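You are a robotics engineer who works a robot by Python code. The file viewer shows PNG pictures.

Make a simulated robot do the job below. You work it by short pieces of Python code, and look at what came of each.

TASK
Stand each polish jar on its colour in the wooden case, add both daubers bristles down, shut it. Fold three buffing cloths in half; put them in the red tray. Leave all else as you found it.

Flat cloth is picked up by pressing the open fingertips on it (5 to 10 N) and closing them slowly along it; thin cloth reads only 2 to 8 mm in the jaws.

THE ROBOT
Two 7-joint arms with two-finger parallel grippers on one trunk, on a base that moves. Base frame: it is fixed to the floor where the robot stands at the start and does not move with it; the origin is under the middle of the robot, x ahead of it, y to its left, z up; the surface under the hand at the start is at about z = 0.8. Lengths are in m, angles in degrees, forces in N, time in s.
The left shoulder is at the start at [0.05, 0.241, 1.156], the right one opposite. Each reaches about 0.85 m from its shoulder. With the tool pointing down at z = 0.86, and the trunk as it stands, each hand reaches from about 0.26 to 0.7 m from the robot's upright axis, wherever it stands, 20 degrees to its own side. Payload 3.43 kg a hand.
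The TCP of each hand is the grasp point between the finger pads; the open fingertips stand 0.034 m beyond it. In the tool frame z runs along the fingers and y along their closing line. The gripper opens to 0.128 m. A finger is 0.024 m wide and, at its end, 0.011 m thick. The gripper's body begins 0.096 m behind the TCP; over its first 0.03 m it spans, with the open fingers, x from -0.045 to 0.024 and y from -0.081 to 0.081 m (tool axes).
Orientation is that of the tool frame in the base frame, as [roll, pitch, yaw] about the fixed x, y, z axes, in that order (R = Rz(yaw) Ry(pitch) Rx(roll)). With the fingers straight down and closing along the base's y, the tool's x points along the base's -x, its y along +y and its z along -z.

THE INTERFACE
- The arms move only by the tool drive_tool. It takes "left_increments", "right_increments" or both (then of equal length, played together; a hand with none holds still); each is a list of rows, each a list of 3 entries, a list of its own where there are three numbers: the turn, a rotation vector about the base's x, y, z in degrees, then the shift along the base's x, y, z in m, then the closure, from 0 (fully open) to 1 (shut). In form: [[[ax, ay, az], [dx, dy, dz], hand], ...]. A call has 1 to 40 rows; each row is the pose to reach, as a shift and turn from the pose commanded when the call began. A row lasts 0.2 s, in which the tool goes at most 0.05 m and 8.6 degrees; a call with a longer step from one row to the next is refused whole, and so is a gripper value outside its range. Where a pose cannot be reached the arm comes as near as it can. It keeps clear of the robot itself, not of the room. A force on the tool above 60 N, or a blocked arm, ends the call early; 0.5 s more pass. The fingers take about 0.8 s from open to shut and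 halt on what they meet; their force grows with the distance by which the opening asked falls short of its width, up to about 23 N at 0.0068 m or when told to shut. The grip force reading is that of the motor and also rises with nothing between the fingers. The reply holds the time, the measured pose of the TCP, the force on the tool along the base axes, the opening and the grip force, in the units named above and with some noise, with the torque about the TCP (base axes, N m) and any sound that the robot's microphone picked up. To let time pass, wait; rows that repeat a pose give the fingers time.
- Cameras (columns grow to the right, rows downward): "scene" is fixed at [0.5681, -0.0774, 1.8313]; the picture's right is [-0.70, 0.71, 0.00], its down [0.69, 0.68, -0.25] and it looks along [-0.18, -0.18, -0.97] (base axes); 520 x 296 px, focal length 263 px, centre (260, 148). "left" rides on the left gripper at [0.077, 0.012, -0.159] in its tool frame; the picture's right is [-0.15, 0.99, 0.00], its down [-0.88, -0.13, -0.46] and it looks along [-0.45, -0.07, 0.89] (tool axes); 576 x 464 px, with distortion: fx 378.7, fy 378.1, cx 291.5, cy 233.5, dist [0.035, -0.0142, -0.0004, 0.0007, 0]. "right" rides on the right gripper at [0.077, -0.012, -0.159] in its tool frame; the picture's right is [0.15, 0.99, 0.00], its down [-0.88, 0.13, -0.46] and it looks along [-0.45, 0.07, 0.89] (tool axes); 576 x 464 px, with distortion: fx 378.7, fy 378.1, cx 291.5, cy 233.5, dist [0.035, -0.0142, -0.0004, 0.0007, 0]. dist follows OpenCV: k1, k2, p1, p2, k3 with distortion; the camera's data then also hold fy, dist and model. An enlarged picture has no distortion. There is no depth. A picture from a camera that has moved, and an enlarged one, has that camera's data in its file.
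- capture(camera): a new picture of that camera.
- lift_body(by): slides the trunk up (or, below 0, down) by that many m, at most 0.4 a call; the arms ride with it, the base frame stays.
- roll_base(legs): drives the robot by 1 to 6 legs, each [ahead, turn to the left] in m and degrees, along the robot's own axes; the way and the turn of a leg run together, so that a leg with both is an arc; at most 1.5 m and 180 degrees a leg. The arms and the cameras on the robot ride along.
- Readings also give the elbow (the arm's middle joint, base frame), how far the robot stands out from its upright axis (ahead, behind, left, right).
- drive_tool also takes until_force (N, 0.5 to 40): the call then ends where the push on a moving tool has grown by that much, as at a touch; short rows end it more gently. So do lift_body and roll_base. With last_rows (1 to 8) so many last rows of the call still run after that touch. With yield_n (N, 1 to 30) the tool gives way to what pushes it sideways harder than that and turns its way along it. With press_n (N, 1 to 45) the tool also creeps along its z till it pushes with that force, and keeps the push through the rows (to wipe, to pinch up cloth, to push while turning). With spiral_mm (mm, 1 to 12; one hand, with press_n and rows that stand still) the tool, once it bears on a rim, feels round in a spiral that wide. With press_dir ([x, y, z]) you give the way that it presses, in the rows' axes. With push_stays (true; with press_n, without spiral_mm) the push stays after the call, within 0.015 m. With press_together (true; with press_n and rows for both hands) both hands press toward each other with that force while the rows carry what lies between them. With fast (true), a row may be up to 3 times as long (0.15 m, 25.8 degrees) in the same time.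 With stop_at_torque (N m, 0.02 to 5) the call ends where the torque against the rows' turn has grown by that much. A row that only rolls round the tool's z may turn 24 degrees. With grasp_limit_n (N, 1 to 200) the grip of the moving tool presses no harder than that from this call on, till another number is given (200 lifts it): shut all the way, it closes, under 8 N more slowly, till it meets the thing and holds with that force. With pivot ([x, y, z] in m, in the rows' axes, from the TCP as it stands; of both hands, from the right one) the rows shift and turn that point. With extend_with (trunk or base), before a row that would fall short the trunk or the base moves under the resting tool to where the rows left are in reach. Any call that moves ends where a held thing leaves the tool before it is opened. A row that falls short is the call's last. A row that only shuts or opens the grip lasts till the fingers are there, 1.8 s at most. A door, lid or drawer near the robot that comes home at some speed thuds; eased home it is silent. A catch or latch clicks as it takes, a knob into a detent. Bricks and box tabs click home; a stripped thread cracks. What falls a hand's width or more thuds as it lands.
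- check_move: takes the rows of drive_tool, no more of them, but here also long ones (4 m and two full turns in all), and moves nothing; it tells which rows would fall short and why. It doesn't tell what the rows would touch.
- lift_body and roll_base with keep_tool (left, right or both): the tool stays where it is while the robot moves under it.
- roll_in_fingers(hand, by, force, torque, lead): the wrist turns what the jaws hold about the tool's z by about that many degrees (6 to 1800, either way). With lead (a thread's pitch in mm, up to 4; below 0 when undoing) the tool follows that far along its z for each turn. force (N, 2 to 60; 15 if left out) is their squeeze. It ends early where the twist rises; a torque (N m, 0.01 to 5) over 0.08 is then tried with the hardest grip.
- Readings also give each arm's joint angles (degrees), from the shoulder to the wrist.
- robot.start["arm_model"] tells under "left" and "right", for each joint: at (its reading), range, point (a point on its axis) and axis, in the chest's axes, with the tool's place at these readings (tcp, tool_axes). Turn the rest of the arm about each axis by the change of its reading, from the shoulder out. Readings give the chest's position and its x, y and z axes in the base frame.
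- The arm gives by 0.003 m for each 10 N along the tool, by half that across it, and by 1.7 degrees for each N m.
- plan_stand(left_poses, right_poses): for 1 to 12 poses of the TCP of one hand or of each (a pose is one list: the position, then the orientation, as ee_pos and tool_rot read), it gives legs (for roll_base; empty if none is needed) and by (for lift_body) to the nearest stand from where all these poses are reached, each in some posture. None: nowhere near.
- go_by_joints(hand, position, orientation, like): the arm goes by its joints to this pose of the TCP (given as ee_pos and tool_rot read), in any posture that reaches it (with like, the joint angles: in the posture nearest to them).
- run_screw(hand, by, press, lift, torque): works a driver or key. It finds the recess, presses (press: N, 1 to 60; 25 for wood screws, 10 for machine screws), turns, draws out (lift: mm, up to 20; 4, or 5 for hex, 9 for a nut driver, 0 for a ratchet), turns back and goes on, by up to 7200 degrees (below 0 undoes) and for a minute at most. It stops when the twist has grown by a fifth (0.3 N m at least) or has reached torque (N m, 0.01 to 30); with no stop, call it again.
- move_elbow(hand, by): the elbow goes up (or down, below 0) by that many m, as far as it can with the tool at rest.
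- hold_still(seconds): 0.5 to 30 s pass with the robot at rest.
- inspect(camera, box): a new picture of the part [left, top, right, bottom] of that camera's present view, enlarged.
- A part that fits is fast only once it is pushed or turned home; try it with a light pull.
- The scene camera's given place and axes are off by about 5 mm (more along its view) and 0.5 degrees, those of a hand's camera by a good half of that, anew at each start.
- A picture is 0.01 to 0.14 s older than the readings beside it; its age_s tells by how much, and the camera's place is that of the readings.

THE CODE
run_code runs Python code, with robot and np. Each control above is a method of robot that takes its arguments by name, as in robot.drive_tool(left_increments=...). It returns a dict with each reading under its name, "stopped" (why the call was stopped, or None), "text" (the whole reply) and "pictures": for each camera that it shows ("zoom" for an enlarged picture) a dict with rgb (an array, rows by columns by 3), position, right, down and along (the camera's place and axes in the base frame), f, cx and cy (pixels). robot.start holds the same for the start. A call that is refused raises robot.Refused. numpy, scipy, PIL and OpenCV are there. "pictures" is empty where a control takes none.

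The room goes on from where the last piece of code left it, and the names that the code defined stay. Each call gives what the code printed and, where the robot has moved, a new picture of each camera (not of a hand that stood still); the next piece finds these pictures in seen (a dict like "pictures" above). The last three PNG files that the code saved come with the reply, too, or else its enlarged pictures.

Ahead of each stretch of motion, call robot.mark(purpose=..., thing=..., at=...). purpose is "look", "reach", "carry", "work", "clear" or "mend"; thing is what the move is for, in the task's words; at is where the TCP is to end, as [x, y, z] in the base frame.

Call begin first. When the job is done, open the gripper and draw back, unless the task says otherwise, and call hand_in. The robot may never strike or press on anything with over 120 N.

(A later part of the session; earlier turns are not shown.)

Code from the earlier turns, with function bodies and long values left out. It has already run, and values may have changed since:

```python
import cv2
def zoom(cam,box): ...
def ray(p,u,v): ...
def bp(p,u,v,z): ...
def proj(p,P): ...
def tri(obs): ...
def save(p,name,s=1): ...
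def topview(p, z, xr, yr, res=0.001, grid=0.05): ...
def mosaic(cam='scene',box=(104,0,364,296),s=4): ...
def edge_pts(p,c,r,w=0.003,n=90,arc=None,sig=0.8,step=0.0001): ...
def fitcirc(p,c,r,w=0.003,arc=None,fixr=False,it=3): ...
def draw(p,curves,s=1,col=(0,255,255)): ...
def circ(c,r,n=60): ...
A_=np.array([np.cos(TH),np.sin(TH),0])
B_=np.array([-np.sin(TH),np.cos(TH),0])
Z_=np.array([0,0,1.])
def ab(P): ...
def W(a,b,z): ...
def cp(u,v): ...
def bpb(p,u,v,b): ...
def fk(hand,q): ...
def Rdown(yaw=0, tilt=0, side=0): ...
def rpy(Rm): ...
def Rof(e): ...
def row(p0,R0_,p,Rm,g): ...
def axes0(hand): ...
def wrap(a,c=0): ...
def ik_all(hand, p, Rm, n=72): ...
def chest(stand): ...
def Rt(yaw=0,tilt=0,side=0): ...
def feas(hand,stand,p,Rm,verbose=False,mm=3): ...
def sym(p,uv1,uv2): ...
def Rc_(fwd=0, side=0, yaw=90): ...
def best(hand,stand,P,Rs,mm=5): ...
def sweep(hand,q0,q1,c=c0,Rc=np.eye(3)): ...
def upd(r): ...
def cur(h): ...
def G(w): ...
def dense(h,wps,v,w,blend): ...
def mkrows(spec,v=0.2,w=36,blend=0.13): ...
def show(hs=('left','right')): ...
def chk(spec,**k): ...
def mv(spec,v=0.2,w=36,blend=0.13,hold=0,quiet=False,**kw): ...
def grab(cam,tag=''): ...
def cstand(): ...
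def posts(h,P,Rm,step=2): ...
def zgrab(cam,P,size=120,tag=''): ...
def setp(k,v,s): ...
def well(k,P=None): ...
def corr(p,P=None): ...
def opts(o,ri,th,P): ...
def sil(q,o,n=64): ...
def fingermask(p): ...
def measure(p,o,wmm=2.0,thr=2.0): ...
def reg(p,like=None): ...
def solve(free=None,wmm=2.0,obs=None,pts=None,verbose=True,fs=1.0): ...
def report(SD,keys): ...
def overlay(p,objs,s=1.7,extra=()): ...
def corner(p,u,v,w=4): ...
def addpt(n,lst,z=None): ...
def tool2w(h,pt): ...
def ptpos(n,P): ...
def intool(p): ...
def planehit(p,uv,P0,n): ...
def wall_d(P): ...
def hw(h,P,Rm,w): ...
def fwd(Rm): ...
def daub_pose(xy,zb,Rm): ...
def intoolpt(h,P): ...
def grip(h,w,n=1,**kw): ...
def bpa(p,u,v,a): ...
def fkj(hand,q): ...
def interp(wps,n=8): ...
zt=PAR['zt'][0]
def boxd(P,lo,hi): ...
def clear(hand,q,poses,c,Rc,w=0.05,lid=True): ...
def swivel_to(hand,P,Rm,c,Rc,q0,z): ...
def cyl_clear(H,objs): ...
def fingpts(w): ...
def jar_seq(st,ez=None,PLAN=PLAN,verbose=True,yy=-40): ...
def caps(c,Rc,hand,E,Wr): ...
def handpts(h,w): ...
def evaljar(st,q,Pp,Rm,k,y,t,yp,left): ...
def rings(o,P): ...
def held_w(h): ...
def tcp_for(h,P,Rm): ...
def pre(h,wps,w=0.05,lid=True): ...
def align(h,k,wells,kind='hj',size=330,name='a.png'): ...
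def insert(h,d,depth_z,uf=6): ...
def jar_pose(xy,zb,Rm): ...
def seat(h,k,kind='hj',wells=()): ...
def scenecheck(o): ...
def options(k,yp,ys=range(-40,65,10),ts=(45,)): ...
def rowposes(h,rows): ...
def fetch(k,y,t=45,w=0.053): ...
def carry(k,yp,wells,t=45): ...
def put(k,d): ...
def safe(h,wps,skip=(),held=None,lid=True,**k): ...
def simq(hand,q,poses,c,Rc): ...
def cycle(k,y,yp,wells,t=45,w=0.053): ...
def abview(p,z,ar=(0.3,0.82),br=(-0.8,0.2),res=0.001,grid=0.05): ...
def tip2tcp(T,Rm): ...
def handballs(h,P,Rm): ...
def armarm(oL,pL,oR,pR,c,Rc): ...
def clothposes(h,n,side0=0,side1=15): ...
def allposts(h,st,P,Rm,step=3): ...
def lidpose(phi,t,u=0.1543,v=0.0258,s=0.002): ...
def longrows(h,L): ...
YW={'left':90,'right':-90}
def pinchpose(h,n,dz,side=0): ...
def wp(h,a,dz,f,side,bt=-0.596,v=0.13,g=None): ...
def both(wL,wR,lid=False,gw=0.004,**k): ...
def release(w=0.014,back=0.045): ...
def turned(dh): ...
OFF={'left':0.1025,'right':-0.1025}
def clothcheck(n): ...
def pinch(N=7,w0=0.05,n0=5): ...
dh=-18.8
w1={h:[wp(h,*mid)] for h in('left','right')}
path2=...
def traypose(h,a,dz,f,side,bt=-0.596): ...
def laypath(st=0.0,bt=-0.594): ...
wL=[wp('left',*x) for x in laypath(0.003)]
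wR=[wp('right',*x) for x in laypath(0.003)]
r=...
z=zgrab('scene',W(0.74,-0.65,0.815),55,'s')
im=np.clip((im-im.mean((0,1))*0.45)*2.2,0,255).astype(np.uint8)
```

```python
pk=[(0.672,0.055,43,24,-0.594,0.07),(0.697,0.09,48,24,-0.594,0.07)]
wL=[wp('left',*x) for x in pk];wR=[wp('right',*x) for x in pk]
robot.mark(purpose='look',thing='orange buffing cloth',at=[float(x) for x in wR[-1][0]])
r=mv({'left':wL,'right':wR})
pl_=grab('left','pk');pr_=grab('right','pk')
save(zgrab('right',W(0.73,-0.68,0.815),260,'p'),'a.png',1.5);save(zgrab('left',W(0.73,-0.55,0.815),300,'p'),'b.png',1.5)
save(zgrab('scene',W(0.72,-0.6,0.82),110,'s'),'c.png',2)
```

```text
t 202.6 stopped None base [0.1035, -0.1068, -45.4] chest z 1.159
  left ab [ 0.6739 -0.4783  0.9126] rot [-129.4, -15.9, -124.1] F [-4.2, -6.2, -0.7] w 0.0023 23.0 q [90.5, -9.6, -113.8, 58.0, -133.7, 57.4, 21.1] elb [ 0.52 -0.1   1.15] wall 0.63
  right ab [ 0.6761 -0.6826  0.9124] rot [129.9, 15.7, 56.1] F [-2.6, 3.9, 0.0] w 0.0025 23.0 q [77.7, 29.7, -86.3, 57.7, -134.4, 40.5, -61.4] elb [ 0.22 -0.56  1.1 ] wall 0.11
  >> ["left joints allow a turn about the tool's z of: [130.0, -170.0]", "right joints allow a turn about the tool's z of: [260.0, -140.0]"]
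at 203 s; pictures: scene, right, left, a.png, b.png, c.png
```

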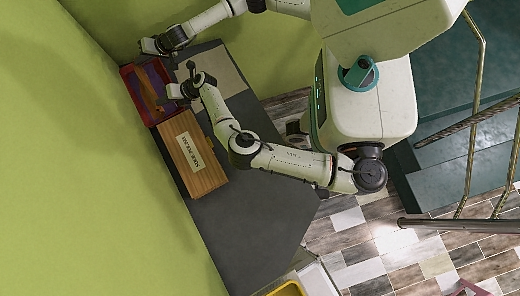

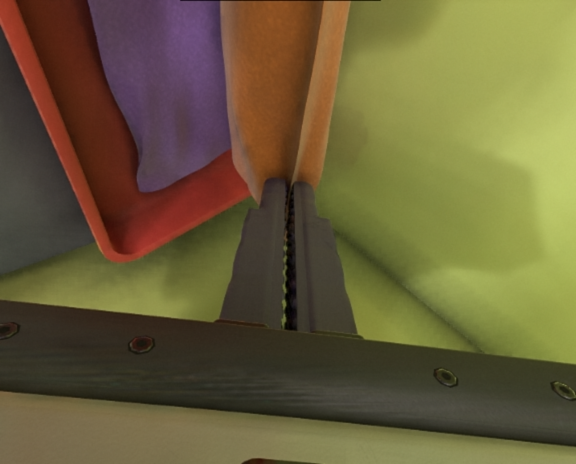

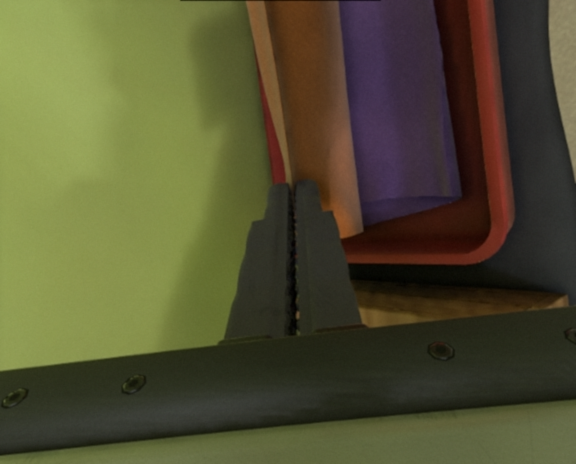

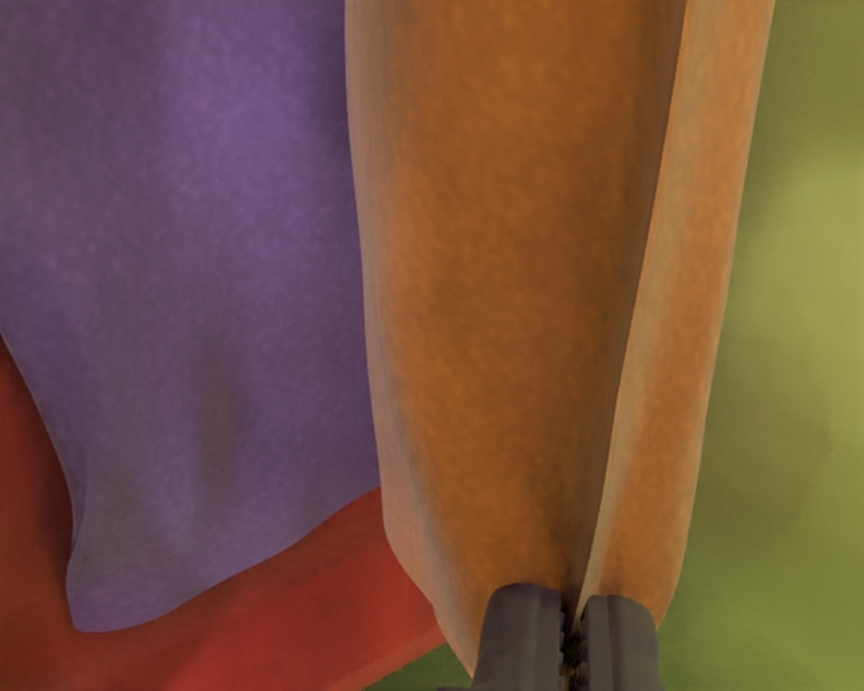

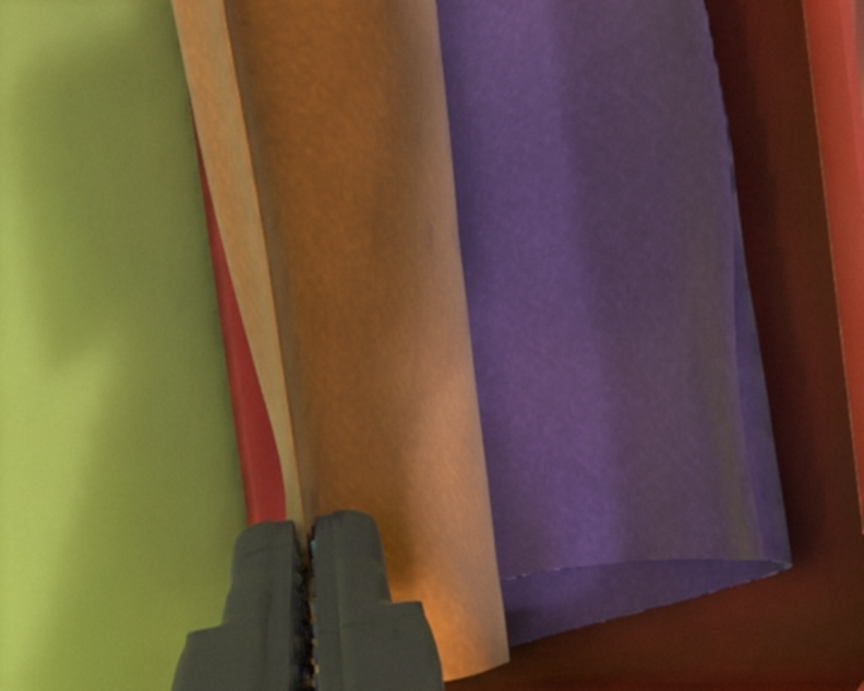

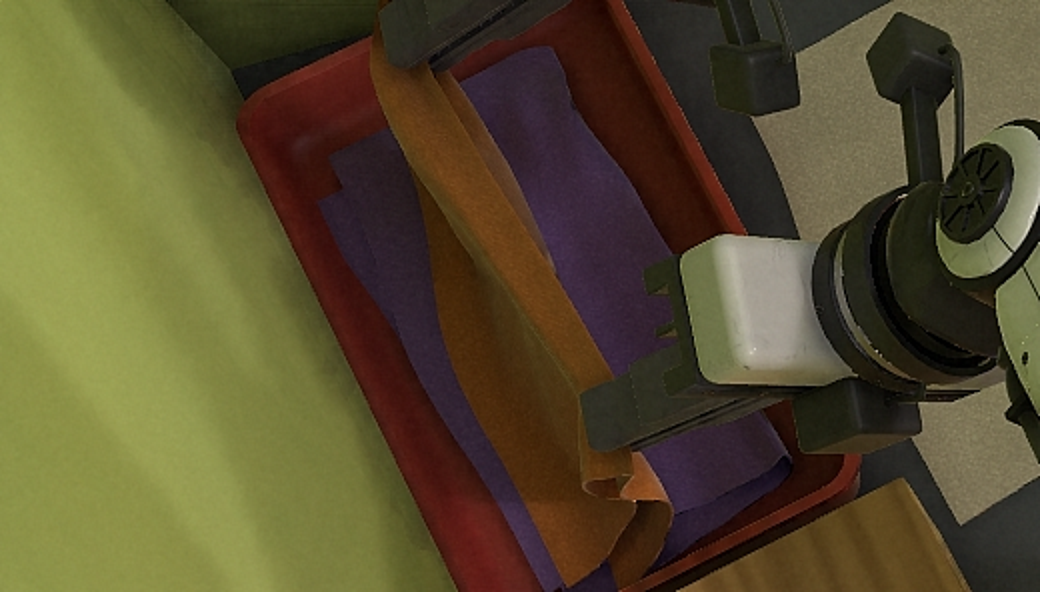

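```python
import inspect as _i
show()
p=zgrab('scene',W(0.70,-0.6,zt+0.02),70)
save(p['rgb'],'a.png',1)
pl=grab('left');pr=grab('right')
save(np.hstack([pl['rgb'],pr['rgb']]),'b.png',1)
```

```text
t 202.6 stopped None base [0.1035, -0.1068, -45.4] chest z 1.159
  left ab [ 0.6739 -0.4783  0.9126] rot [-129.4, -15.9, -124.1] F [-4.2, -6.2, -0.7] w 0.0023 23.0 q [90.5, -9.6, -113.8, 58.0, -133.7, 57.4, 21.1] elb [ 0.52 -0.1   1.15] wall 0.63
  right ab [ 0.6761 -0.6826  0.9124] rot [129.9, 15.7, 56.1] F [-2.6, 3.9, 0.0] w 0.0025 23.0 q [77.7, 29.7, -86.3, 57.7, -134.4, 40.5, -61.4] elb [ 0.22 -0.56  1.1 ] wall 0.11
at 203 s; pictures: a.png, b.png
```

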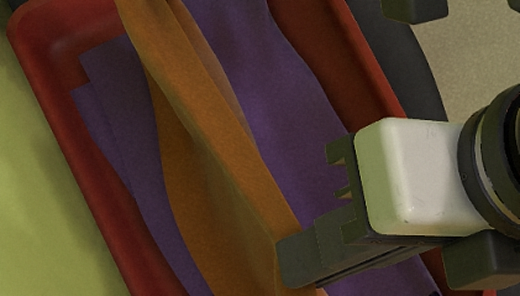

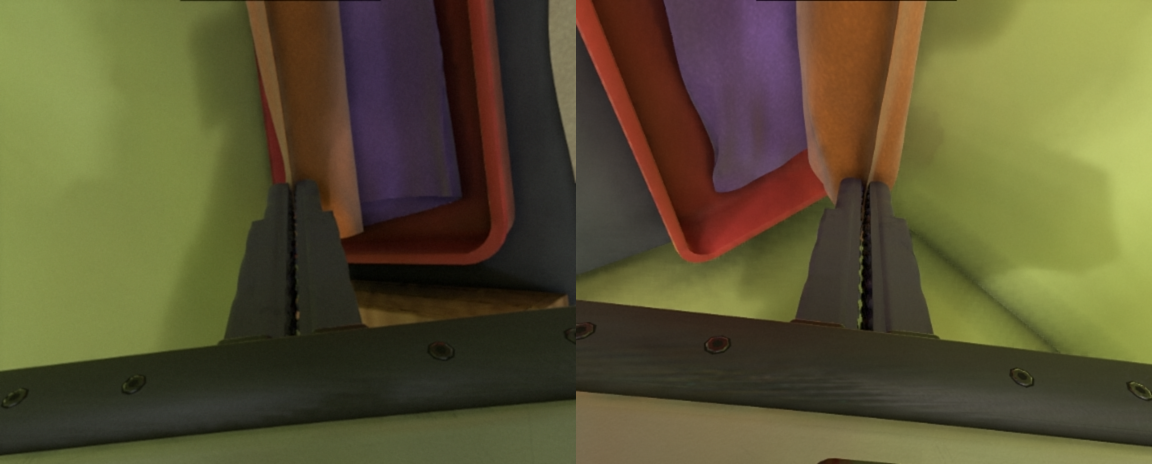

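```python
p=zgrab('scene',W(0.70,-0.6,zt+0.02),130)
im=abview(corr(p),zt+0.015,(0.58,0.82),(-0.80,-0.42),0.0005,0.02)
save(im,'a.png',1.3)
save(p['rgb'],'b.png',2)
```

```text
at 203 s; pictures: a.png, b.png
```

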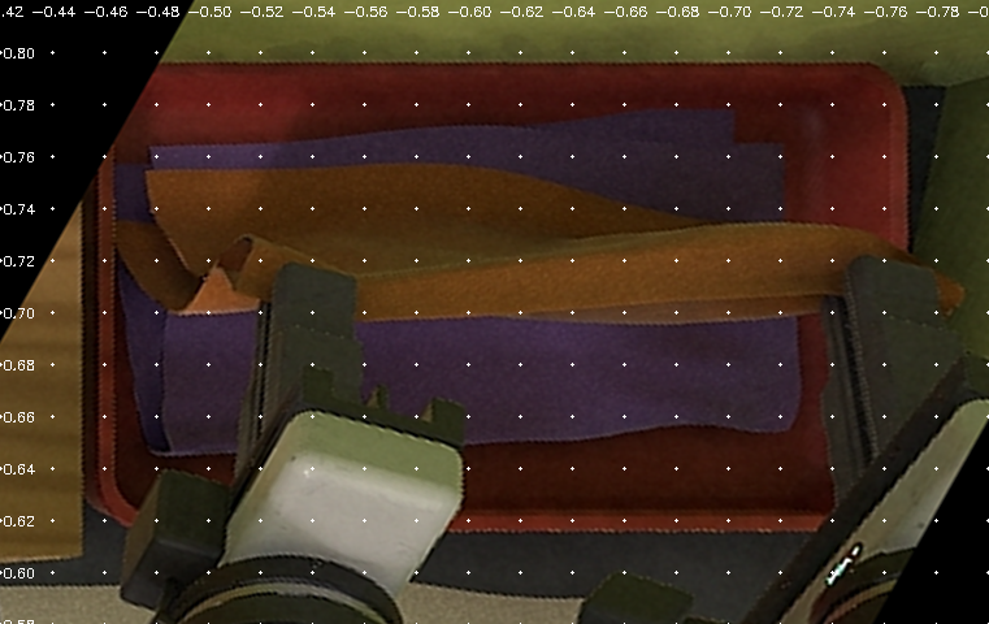

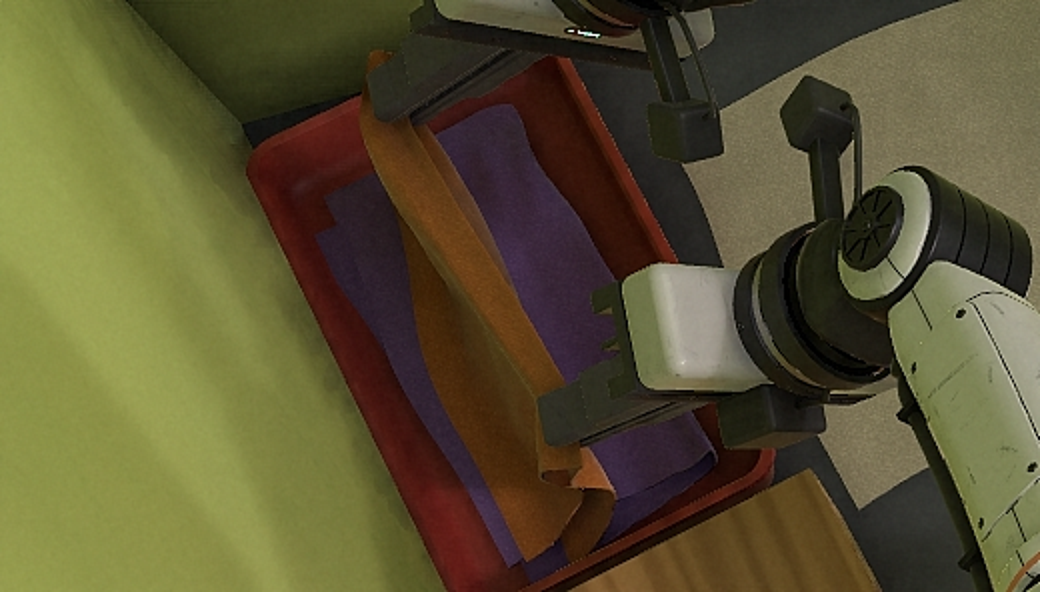

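```python
bt=-0.594
up=[(0.715,0.13,50,24,bt,0.09),(0.748,0.148,52,24,bt,0.09),(0.771,0.139,53,24,bt,0.06)]
def laypath2(st=0.0,bt=-0.594): return [(0.766,0.116+st,53,24,bt,0.05),(0.745,0.104+st,51,24,bt,0.06),(0.712,0.083+st,47,24,bt,0.06),(0.683,0.054+st,43,24,bt,0.06),(0.661,0.026+st,40,24,bt,0.05)]
sp={h:[wp(h,*x) for x in up+laypath2(0.003)] for h in('left','right')}
print(both(sp['left'],sp['right'],blend=0.2))
```

```text
L {'shelf': 0.192, 'lid': 9.0, 'back': 0.015, 'side': 0.223, 'table': 0.17, 'lim': 14.843, 'err': 0.0} [  75.   -8.  -96.   56. -146.   62.   13.] [ 0.51 -0.09  1.08]
R {'shelf': 0.666, 'lid': 9.0, 'back': 0.013, 'side': 0.055, 'table': 0.17, 'lim': 29.775, 'err': 0.0} [  75.   31.  -89.   59. -133.   43.  -63.] [ 0.21 -0.56  1.09]
armarm 0.039 rows 23 every row is in reach
R elbow wall [0.12, 0.12, 0.14, 0.17, 0.18, 0.17, 0.15, 0.13, 0.12, 0.12, 0.11, 0.11] hand [0.064, 0.067, 0.072, 0.076, 0.078, 0.075, 0.071, 0.067, 0.063, 0.06, 0.058, 0.056]
True
at 203 s; pictures: scene
```

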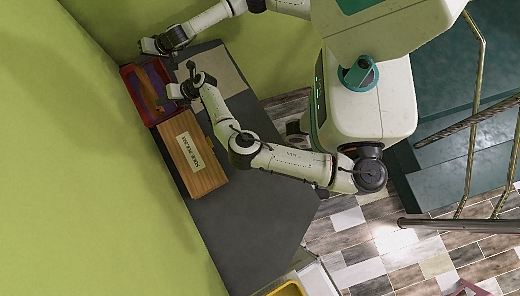

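```python
robot.mark(purpose='mend',thing='orange buffing cloth',at=[round(float(x),3) for x in wp('left',*laypath2(0.003)[-1])[0]])
sp={h:[wp(h,*x) for x in up] for h in('left','right')}
r=mv(sp,blend=0.2)
p=zgrab('scene',W(0.72,-0.6,zt+0.04),130)
save(p['rgb'],'a.png',2)
```

```text
t 204.9 stopped None base [0.1035, -0.1068, -45.4] chest z 1.159
  left ab [ 0.7457 -0.4772  0.9599] rot [-124.6, -14.3, -125.2] F [-3.1, -6.6, 0.2] w 0.0023 23.0 q [92.2, -9.0, -112.8, 47.4, -131.5, 51.7, 10.4] elb [ 0.52 -0.09  1.16] wall 0.63
  right ab [ 0.7484 -0.6819  0.9601] rot [124.5, 14.4, 54.8] F [1.8, 4.3, 3.6] w 0.0025 23.0 q [81.5, 13.2, -82.8, 30.3, -125.0, 32.7, -75.5] elb [ 0.29 -0.5   1.12] wall 0.19
  >> ["left joints allow a turn about the tool's z of: [190.0, -180.0]", "right joints allow a turn about the tool's z of: [260.0, -100.0]"]
at 205 s; pictures: scene, right, left, a.png
```

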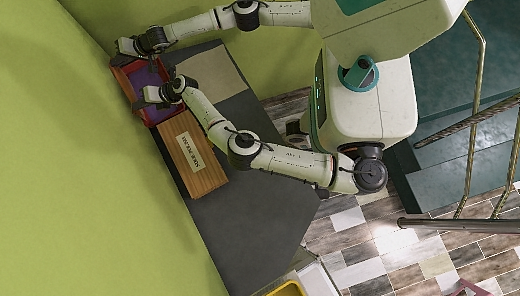

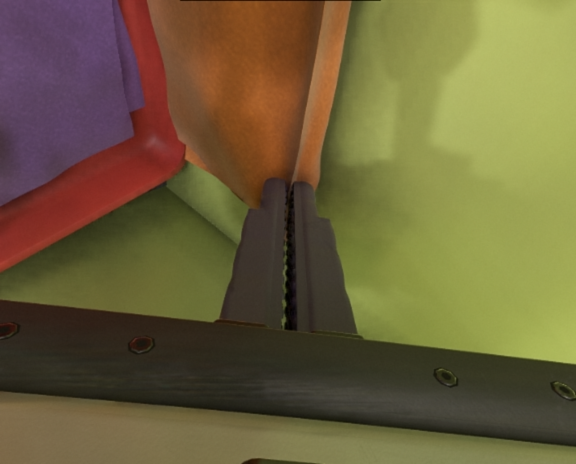

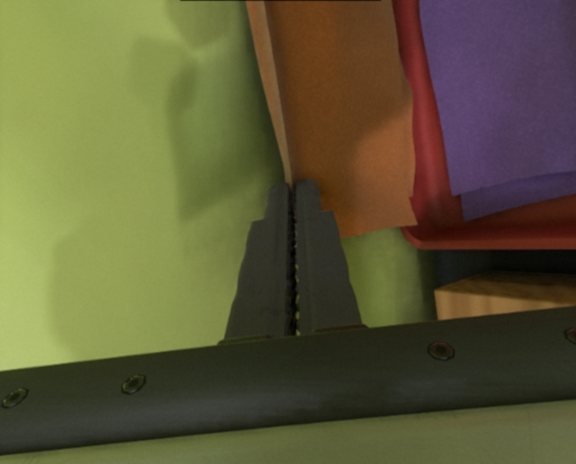

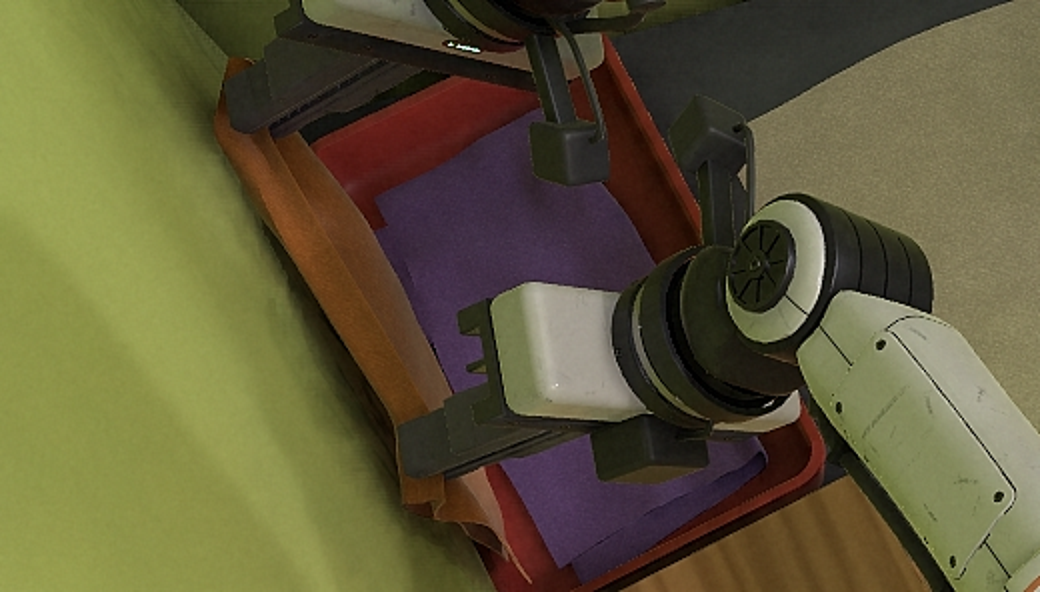

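```python
def laypath3(st=0.0,bt=-0.594): return [(0.765,0.118+st,53,24,bt,0.05),(0.745,0.103+st,51,24,bt,0.06),(0.712,0.081+st,47,24,bt,0.06),(0.682,0.053+st,43,24,bt,0.06),(0.658,0.026+st,40,24,bt,0.05)]
sp={h:[wp(h,*x) for x in laypath3(0.003)] for h in('left','right')}
if both(sp['left'],sp['right'],blend=0.2):
    r=mv(sp,blend=0.2)
p=zgrab('scene',W(0.70,-0.6,zt+0.02),130)
save(abview(corr(p),zt+0.018,(0.58,0.82),(-0.80,-0.42),0.0005,0.02),'a.png',1.3)
save(p['rgb'],'b.png',2)
```

```text
L {'shelf': 0.193, 'lid': 9.0, 'back': 0.012, 'side': 0.223, 'table': 0.17, 'lim': 14.828, 'err': 0.0} [  75.   -8.  -95.   57. -146.   63.   13.] [ 0.51 -0.09  1.08]
R {'shelf': 0.665, 'lid': 9.0, 'back': 0.009, 'side': 0.053, 'table': 0.17, 'lim': 28.815, 'err': 0.0} [  75.   32.  -89.   60. -134.   43.  -63.] [ 0.21 -0.56  1.09]
armarm 0.038 rows 17 every row is in reach
R elbow wall [0.18, 0.18, 0.16, 0.14, 0.13, 0.12, 0.12, 0.11, 0.11] hand [0.079, 0.077, 0.074, 0.07, 0.066, 0.063, 0.06, 0.057, 0.056]
t 209.3 stopped None base [0.1035, -0.1068, -45.4] chest z 1.159
  left ab [ 0.6384 -0.4779  0.8544] rot [-137.3, -18.2, -121.8] F [-1.1, -6.0, -0.7] w 0.0023 22.8 q [84.5, -10.5, -112.3, 56.8, -132.5, 55.8, 22.0] elb [ 0.51 -0.1   1.12] wall 0.62
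  right ab [ 0.64   -0.6828  0.8542] rot [137.0, 17.8, 58.1] F [2.9, 4.1, 2.0] w 0.0025 23.6 q [74.4, 31.8, -88.5, 60.0, -134.0, 42.8, -62.4] elb [ 0.21 -0.56  1.09] wall 0.11
  >> ["left joints allow a turn about the tool's z of: [130.0, -170.0]", "right joints allow a turn about the tool's z of: [260.0, -130.0]"]
at 209 s; pictures: scene, right, left, a.png, b.png
```

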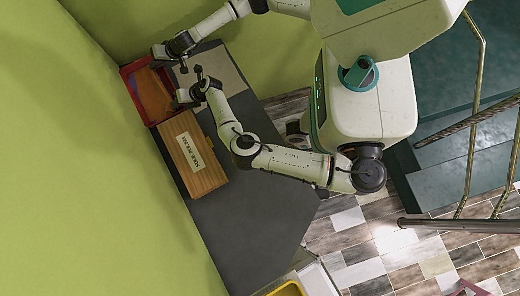

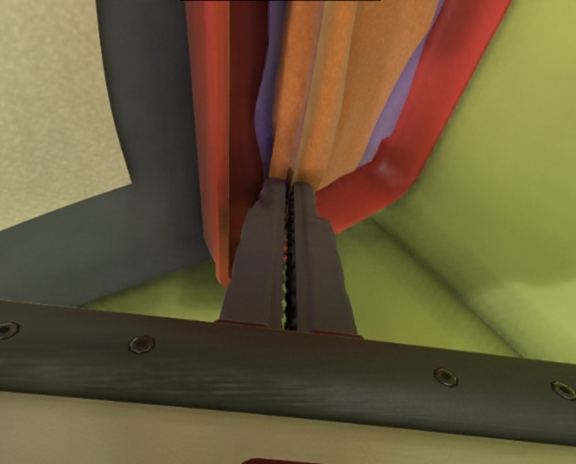

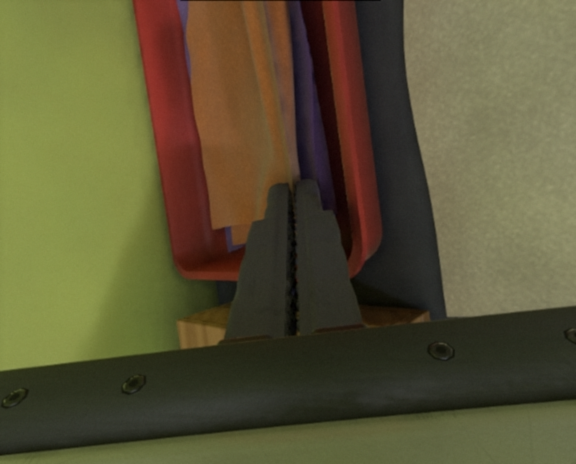

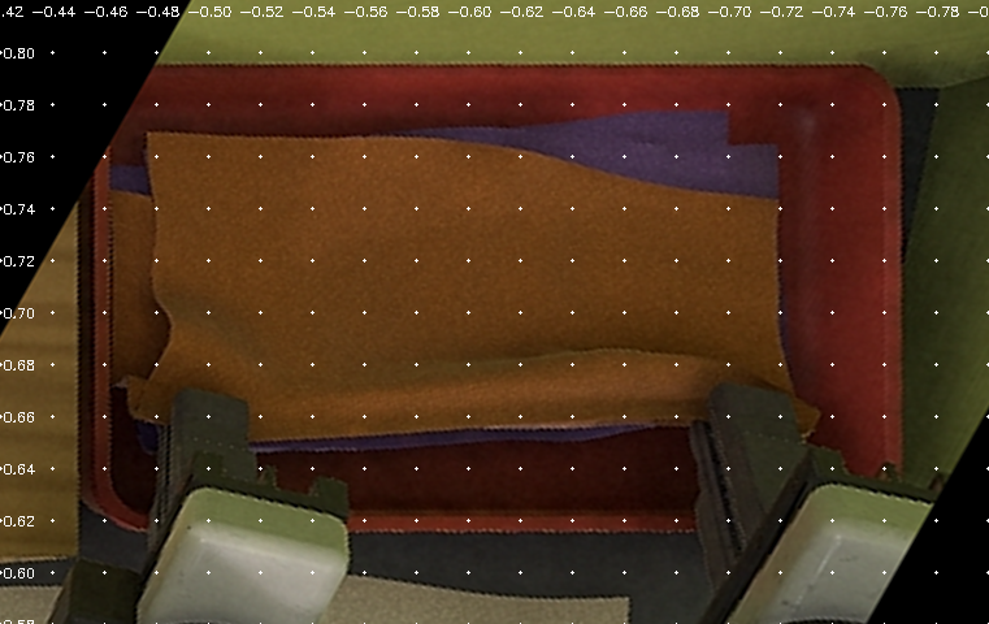

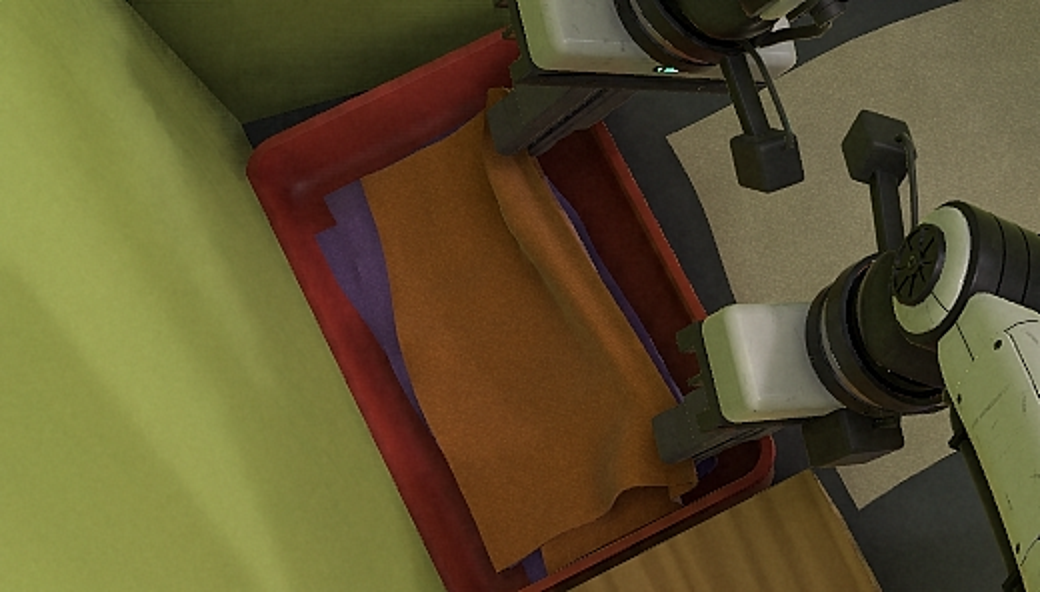

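```python
a=robot.inspect(camera='right',box=[200,0,440,240])['pictures']['zoom']['rgb']
b=robot.inspect(camera='left',box=[150,0,400,270])['pictures']['zoom']['rgb']
save(a,'a.png',1.5);save(b,'b.png',1.5)
p=zgrab('scene',W(0.68,-0.6,zt+0.02),60)
save(p['rgb'],'c.png',2)
```

```text
at 209 s; pictures: a.png, b.png, c.png
```

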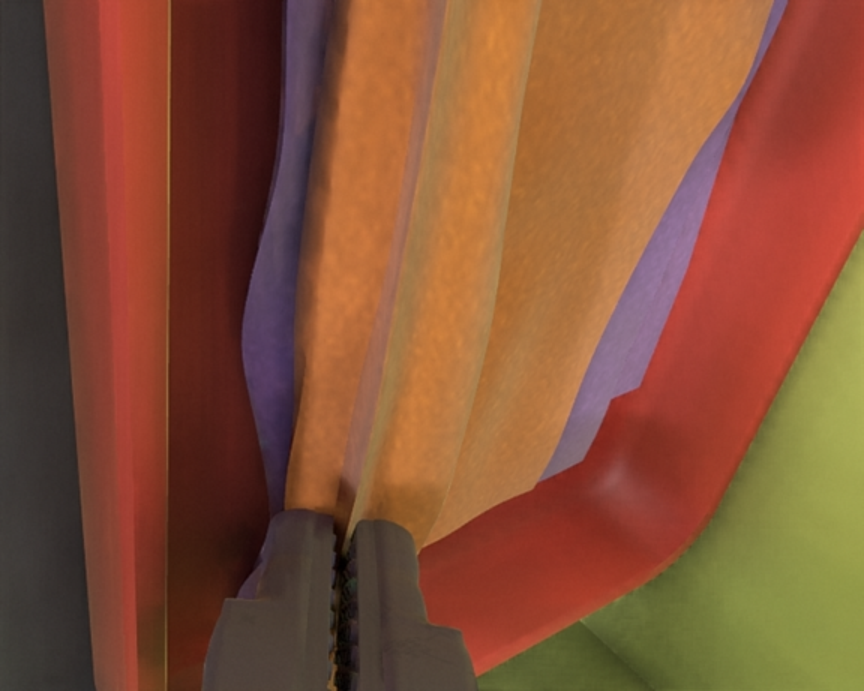

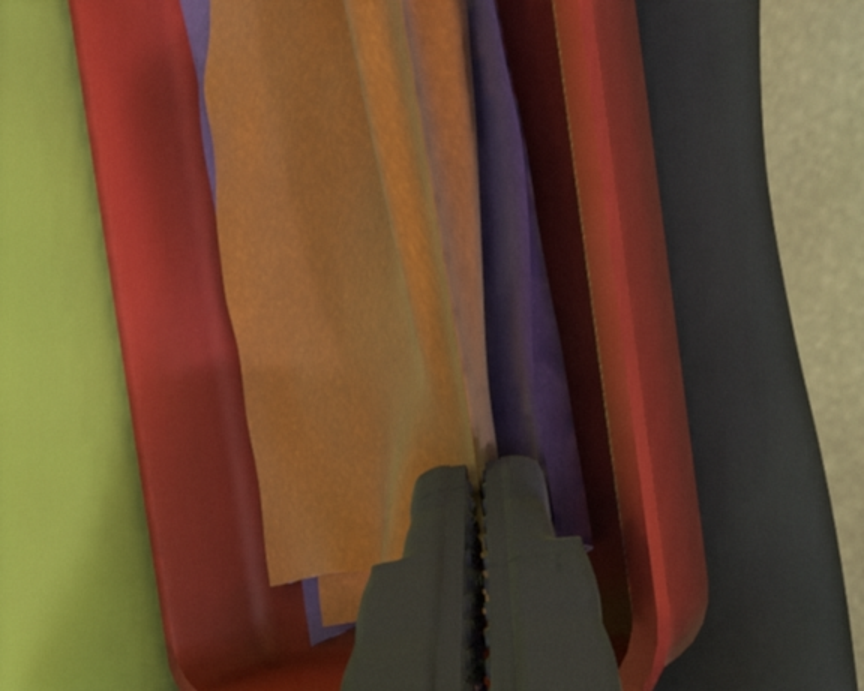

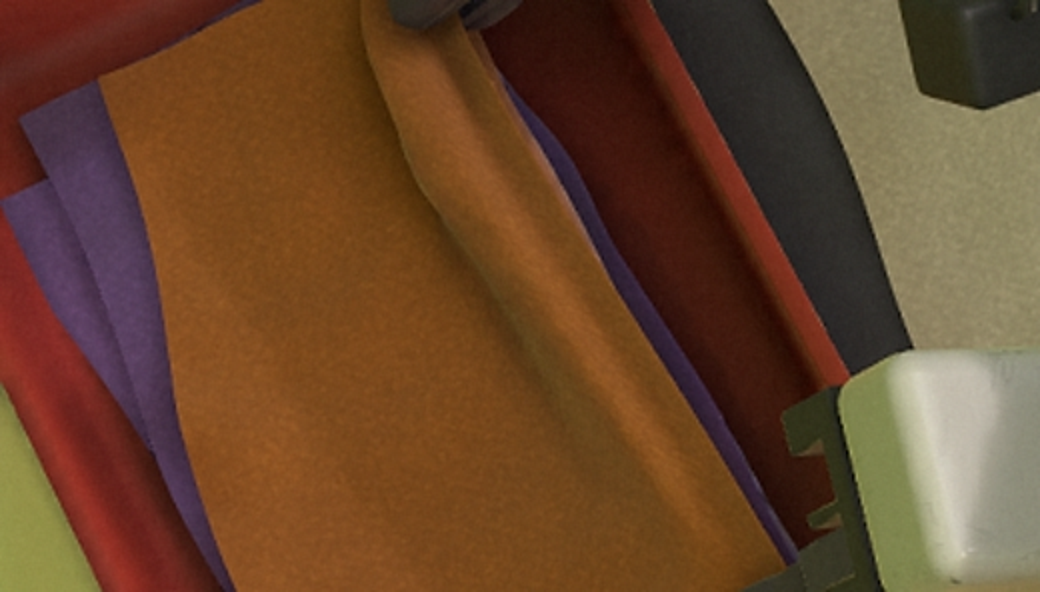

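```python
sp={'left':[wp('left',0.653,0.032,39,24,-0.594,0.03)],'right':[wp('right',0.644,0.039,38,24,-0.594,0.03)]}
ok=both(sp['left'],sp['right'])
if ok:
    r=mv(sp)
    p=zgrab('scene',W(0.70,-0.6,zt+0.02),130)
    save(abview(corr(p),zt+0.018,(0.58,0.82),(-0.80,-0.42),0.0005,0.02),'a.png',1.3)
```

```text
L {'shelf': 0.194, 'lid': 9.0, 'back': 0.122, 'side': 0.222, 'table': 0.17, 'lim': 14.507, 'err': 0.0} [  76.   -8.  -96.   58. -144.   63.   14.] [ 0.51 -0.09  1.08]
R {'shelf': 0.666, 'lid': 9.0, 'back': 0.121, 'side': 0.043, 'table': 0.171, 'lim': 30.178, 'err': 0.0} [  76.   34.  -89.   64. -132.   47.  -64.] [ 0.2  -0.57  1.09]
armarm 0.033 rows 5 every row is in reach
R elbow wall [0.11, 0.1, 0.1] hand [0.056, 0.054, 0.053]
t 210.7 stopped None base [0.1035, -0.1068, -45.4] chest z 1.159
  left ab [ 0.6334 -0.4779  0.8584] rot [-138.6, -18.5, -121.0] F [-2.5, -7.5, -1.8] w 0.0023 23.1 q [85.0, -10.3, -111.3, 57.5, -131.1, 56.5, 21.6] elb [ 0.51 -0.1   1.13] wall 0.63
  right ab [ 0.6267 -0.6829  0.8652] rot [139.7, 18.8, 59.0] F [-0.2, 3.5, 0.4] w 0.0025 22.7 q [76.1, 33.9, -88.8, 63.6, -132.0, 47.1, -64.2] elb [ 0.2  -0.57  1.1 ] wall 0.10
  >> ["left joints allow a turn about the tool's z of: [140.0, -170.0]", "right joints allow a turn about the tool's z of: [260.0, -120.0]"]
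at 211 s; pictures: scene, right, left, a.png
```

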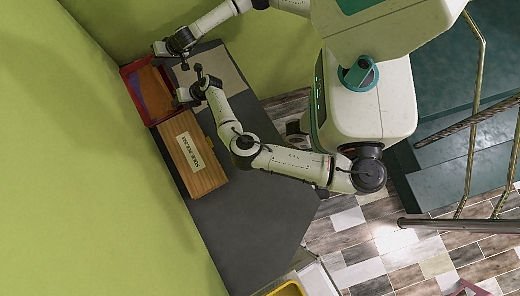

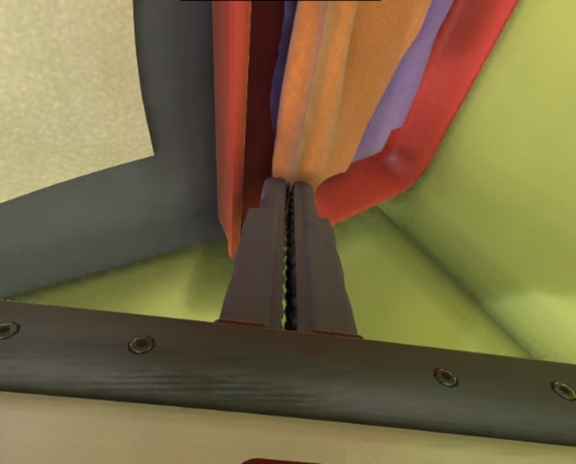

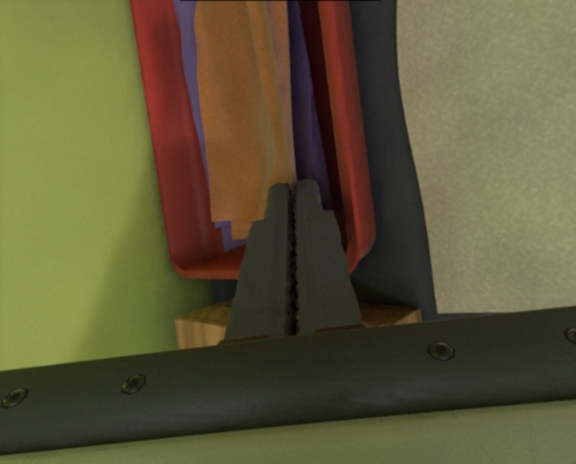

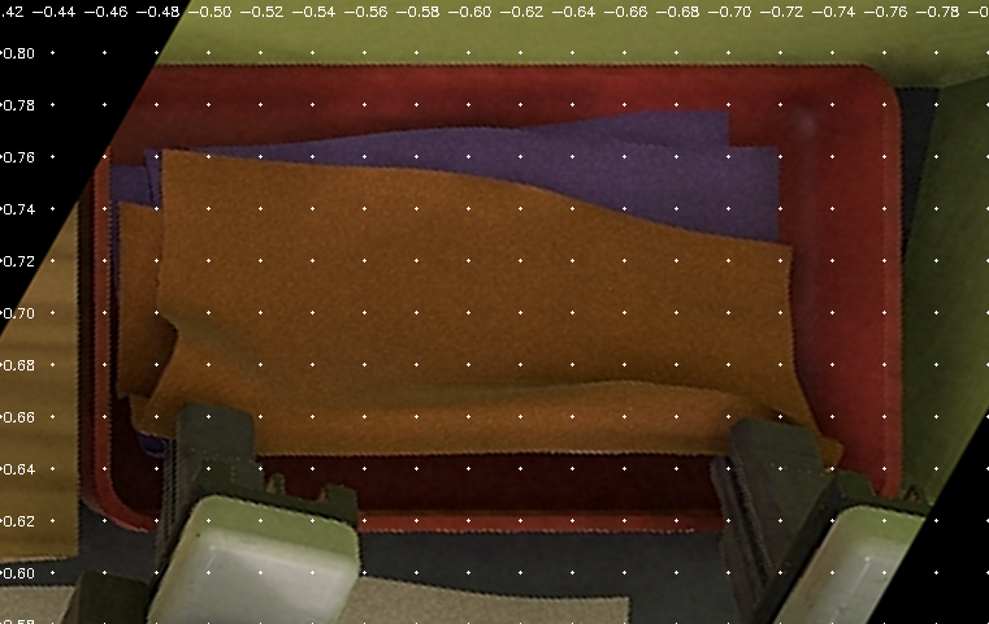

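```python
zr=robot.inspect(camera='right',box=[200,0,440,240])['pictures']['zoom']
zl=robot.inspect(camera='left',box=[150,0,400,270])['pictures']['zoom']
for nm,z in(('r',zr),('l',zl)):
    print(nm,ab(np.array(z['position'])).round(3))
def secview(p,b,ar=(0.60,0.80),zr_=(-0.0,0.08),res=0.00025):
    As=np.arange(ar[0],ar[1],res);Zs=np.arange(zr_[1],zr_[0],-res);Am,Zm=np.meshgrid(As,Zs)
    P=Am[...,None]*A_+b*B_+(zt+Zm[...,None])*Z_
    uv=(proj(p,P.reshape(-1,3))-0.5).reshape(Am.shape+(2,)).astype(np.float32)
    im=cv2.remap(p['rgb'],uv[...,0],uv[...,1],cv2.INTER_CUBIC)
    for ga in np.arange(ar[0],ar[1],0.01):
        c_=int(round((ga-ar[0])/res))
        if round(ga*100)%2==0: cv2.putText(im,'%.2f'%ga,(c_-14,12),0,0.35,(255,255,255),1)
        for gz in np.arange(zr_[0],zr_[1],0.01): cv2.circle(im,(c_,int(round((zr_[1]-gz)/res))),1,(255,255,255),-1)
    return im
ps=zgrab('scene',W(0.69,-0.64,zt+0.02),70)
ims=[]
for b in(-0.67,):
    ims+= [secview(corr(zr),b),secview(corr(ps),b)]
save(np.vstack(ims),'a.png',1.2)
save(zr['rgb'],'b.png',1.5)
save(ps['rgb'],'c.png',2)
```

```text
r [ 0.547 -0.548  0.949]
l [ 0.515 -0.484  0.99 ]
Traceback (most recent call last):
  File "code87", line 19, in <module>
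    ims+= [secview(corr(zr),b),secview(corr(ps),b)]
                   ~~~~^^^^
  File "code17", line 26, in corr
    P=P or PAR;d=P[p['cam']].copy()
                   ~^^^^^^^
KeyError: 'cam'
at 211 s; pictures: 453_zoom.png, 454_zoom.png, 456_zoom.png
```

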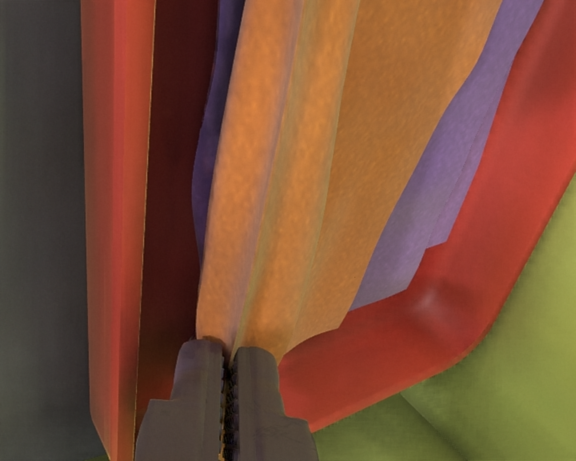

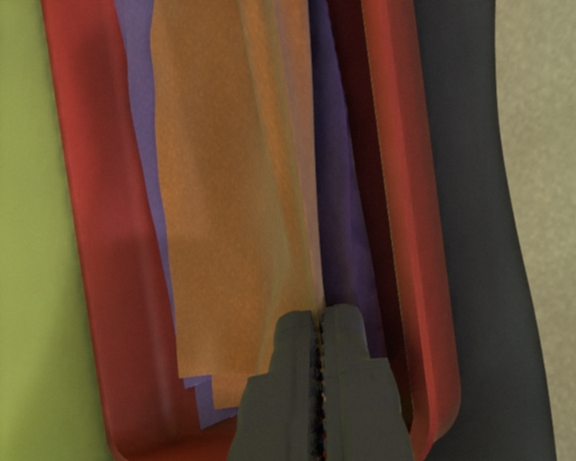

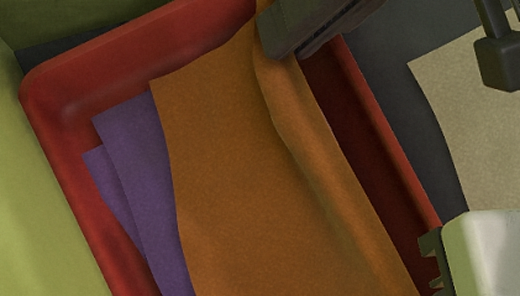

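```python
zr['cam']='right';zl['cam']='left'
ims=[]
for b in(-0.66,):
    ims+= [secview(corr(zr),b),secview(corr(ps),b)]
save(np.vstack(ims),'a.png',1.2)
save(zr['rgb'],'b.png',1.8)
ps2=zgrab('scene',W(0.67,-0.69,zt+0.02),44)
save(ps2['rgb'],'c.png',2)
```

```text
at 211 s; pictures: a.png, b.png, c.png
```

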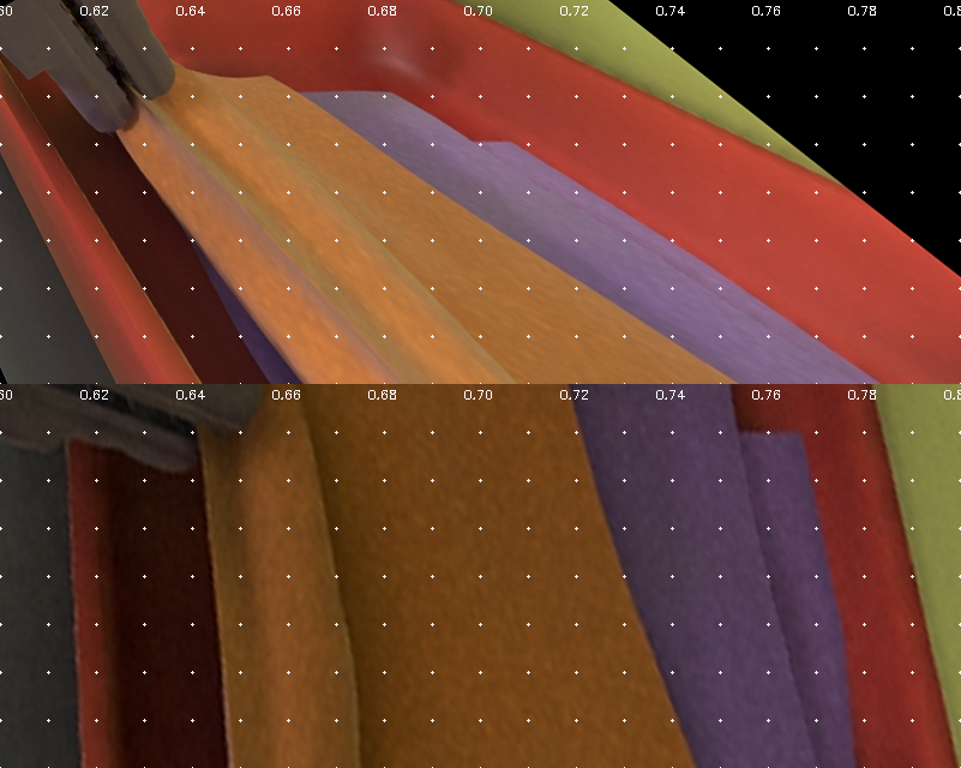

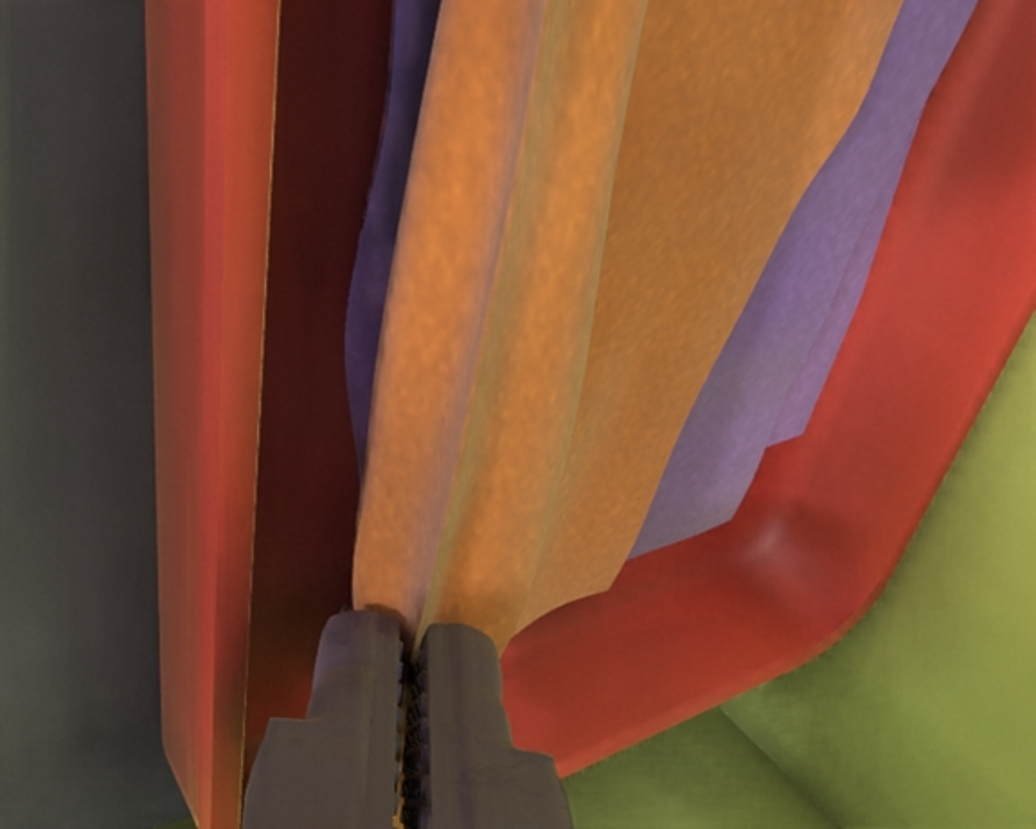

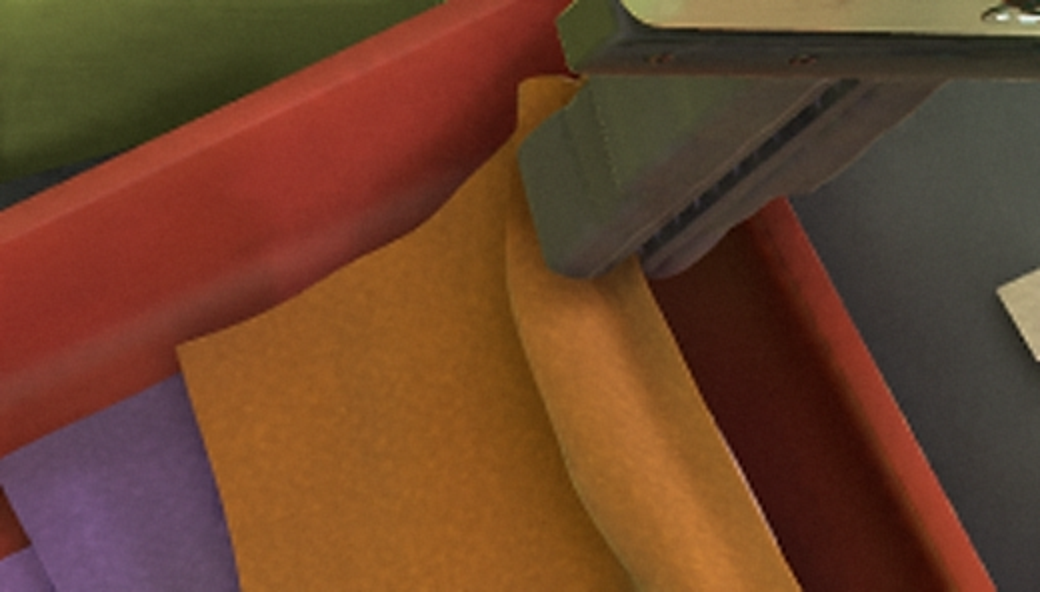

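```python
bt=-0.594
up=[(0.672,0.088,44,24,bt,0.10),(0.712,0.135,50,24,bt,0.10),(0.750,0.149,52,24,bt,0.09),(0.772,0.139,53,24,bt,0.05),(0.772,0.119,53,24,bt,0.035),(0.760,0.112,52,24,bt,0.04),(0.735,0.107,50,24,bt,0.05),(0.705,0.095,47,24,bt,0.05)]
sp={h:[wp(h,*x) for x in up] for h in('left','right')}
if both(sp['left'],sp['right'],blend=0.15):
    robot.mark(purpose='mend',thing='orange buffing cloth',at=[round(float(x),3) for x in wp('left',0.652,0.034,39,24,bt)[0]])
    r=mv(sp,blend=0.15)
    p=zgrab('scene',W(0.70,-0.6,zt+0.02),130)
    save(abview(corr(p),zt+0.015,(0.58,0.82),(-0.80,-0.42),0.0005,0.02),'a.png',1.3)
    save(p['rgb'],'b.png',2)
```

```text
L {'shelf': 0.19, 'lid': 9.0, 'back': 0.009, 'side': 0.222, 'table': 0.182, 'lim': 14.601, 'err': 0.0} [  84.   -7. -100.   57. -142.   62.   12.] [ 0.52 -0.09  1.12]
R {'shelf': 0.664, 'lid': 9.0, 'back': 0.007, 'side': 0.044, 'table': 0.19, 'lim': 25.556, 'err': 0.0} [  79.   28.  -86.   55. -133.   41.  -64.] [ 0.23 -0.55  1.1 ]
armarm 0.034 rows 23 every row is in reach
R elbow wall [0.1, 0.1, 0.11, 0.12, 0.15, 0.18, 0.19, 0.19, 0.17, 0.15, 0.13, 0.12] hand [0.053, 0.057, 0.062, 0.068, 0.074, 0.077, 0.079, 0.078, 0.075, 0.071, 0.068, 0.065]
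t 215.7 stopped None base [0.1035, -0.1068, -45.4] chest z 1.1615
  left ab [ 0.6825 -0.4773  0.9172] rot [-130.3, -16.1, -124.1] F [-3.4, -8.4, 1.0] w 0.0023 22.5 q [90.1, -8.8, -112.4, 56.7, -132.8, 56.4, 18.4] elb [ 0.52 -0.09  1.16] wall 0.63
  right ab [ 0.6848 -0.6824  0.9172] rot [130.3, 16.1, 56.4] F [0.2, 3.5, 1.4] w 0.0025 23.1 q [79.1, 27.6, -88.0, 54.4, -132.1, 39.7, -62.9] elb [ 0.23 -0.55  1.11] wall 0.12
  >> ["left joints allow a turn about the tool's z of: [160.0, -170.0]", "right joints allow a turn about the tool's z of: [260.0, -130.0]"]
at 216 s; pictures: scene, right, left, a.png, b.png
```

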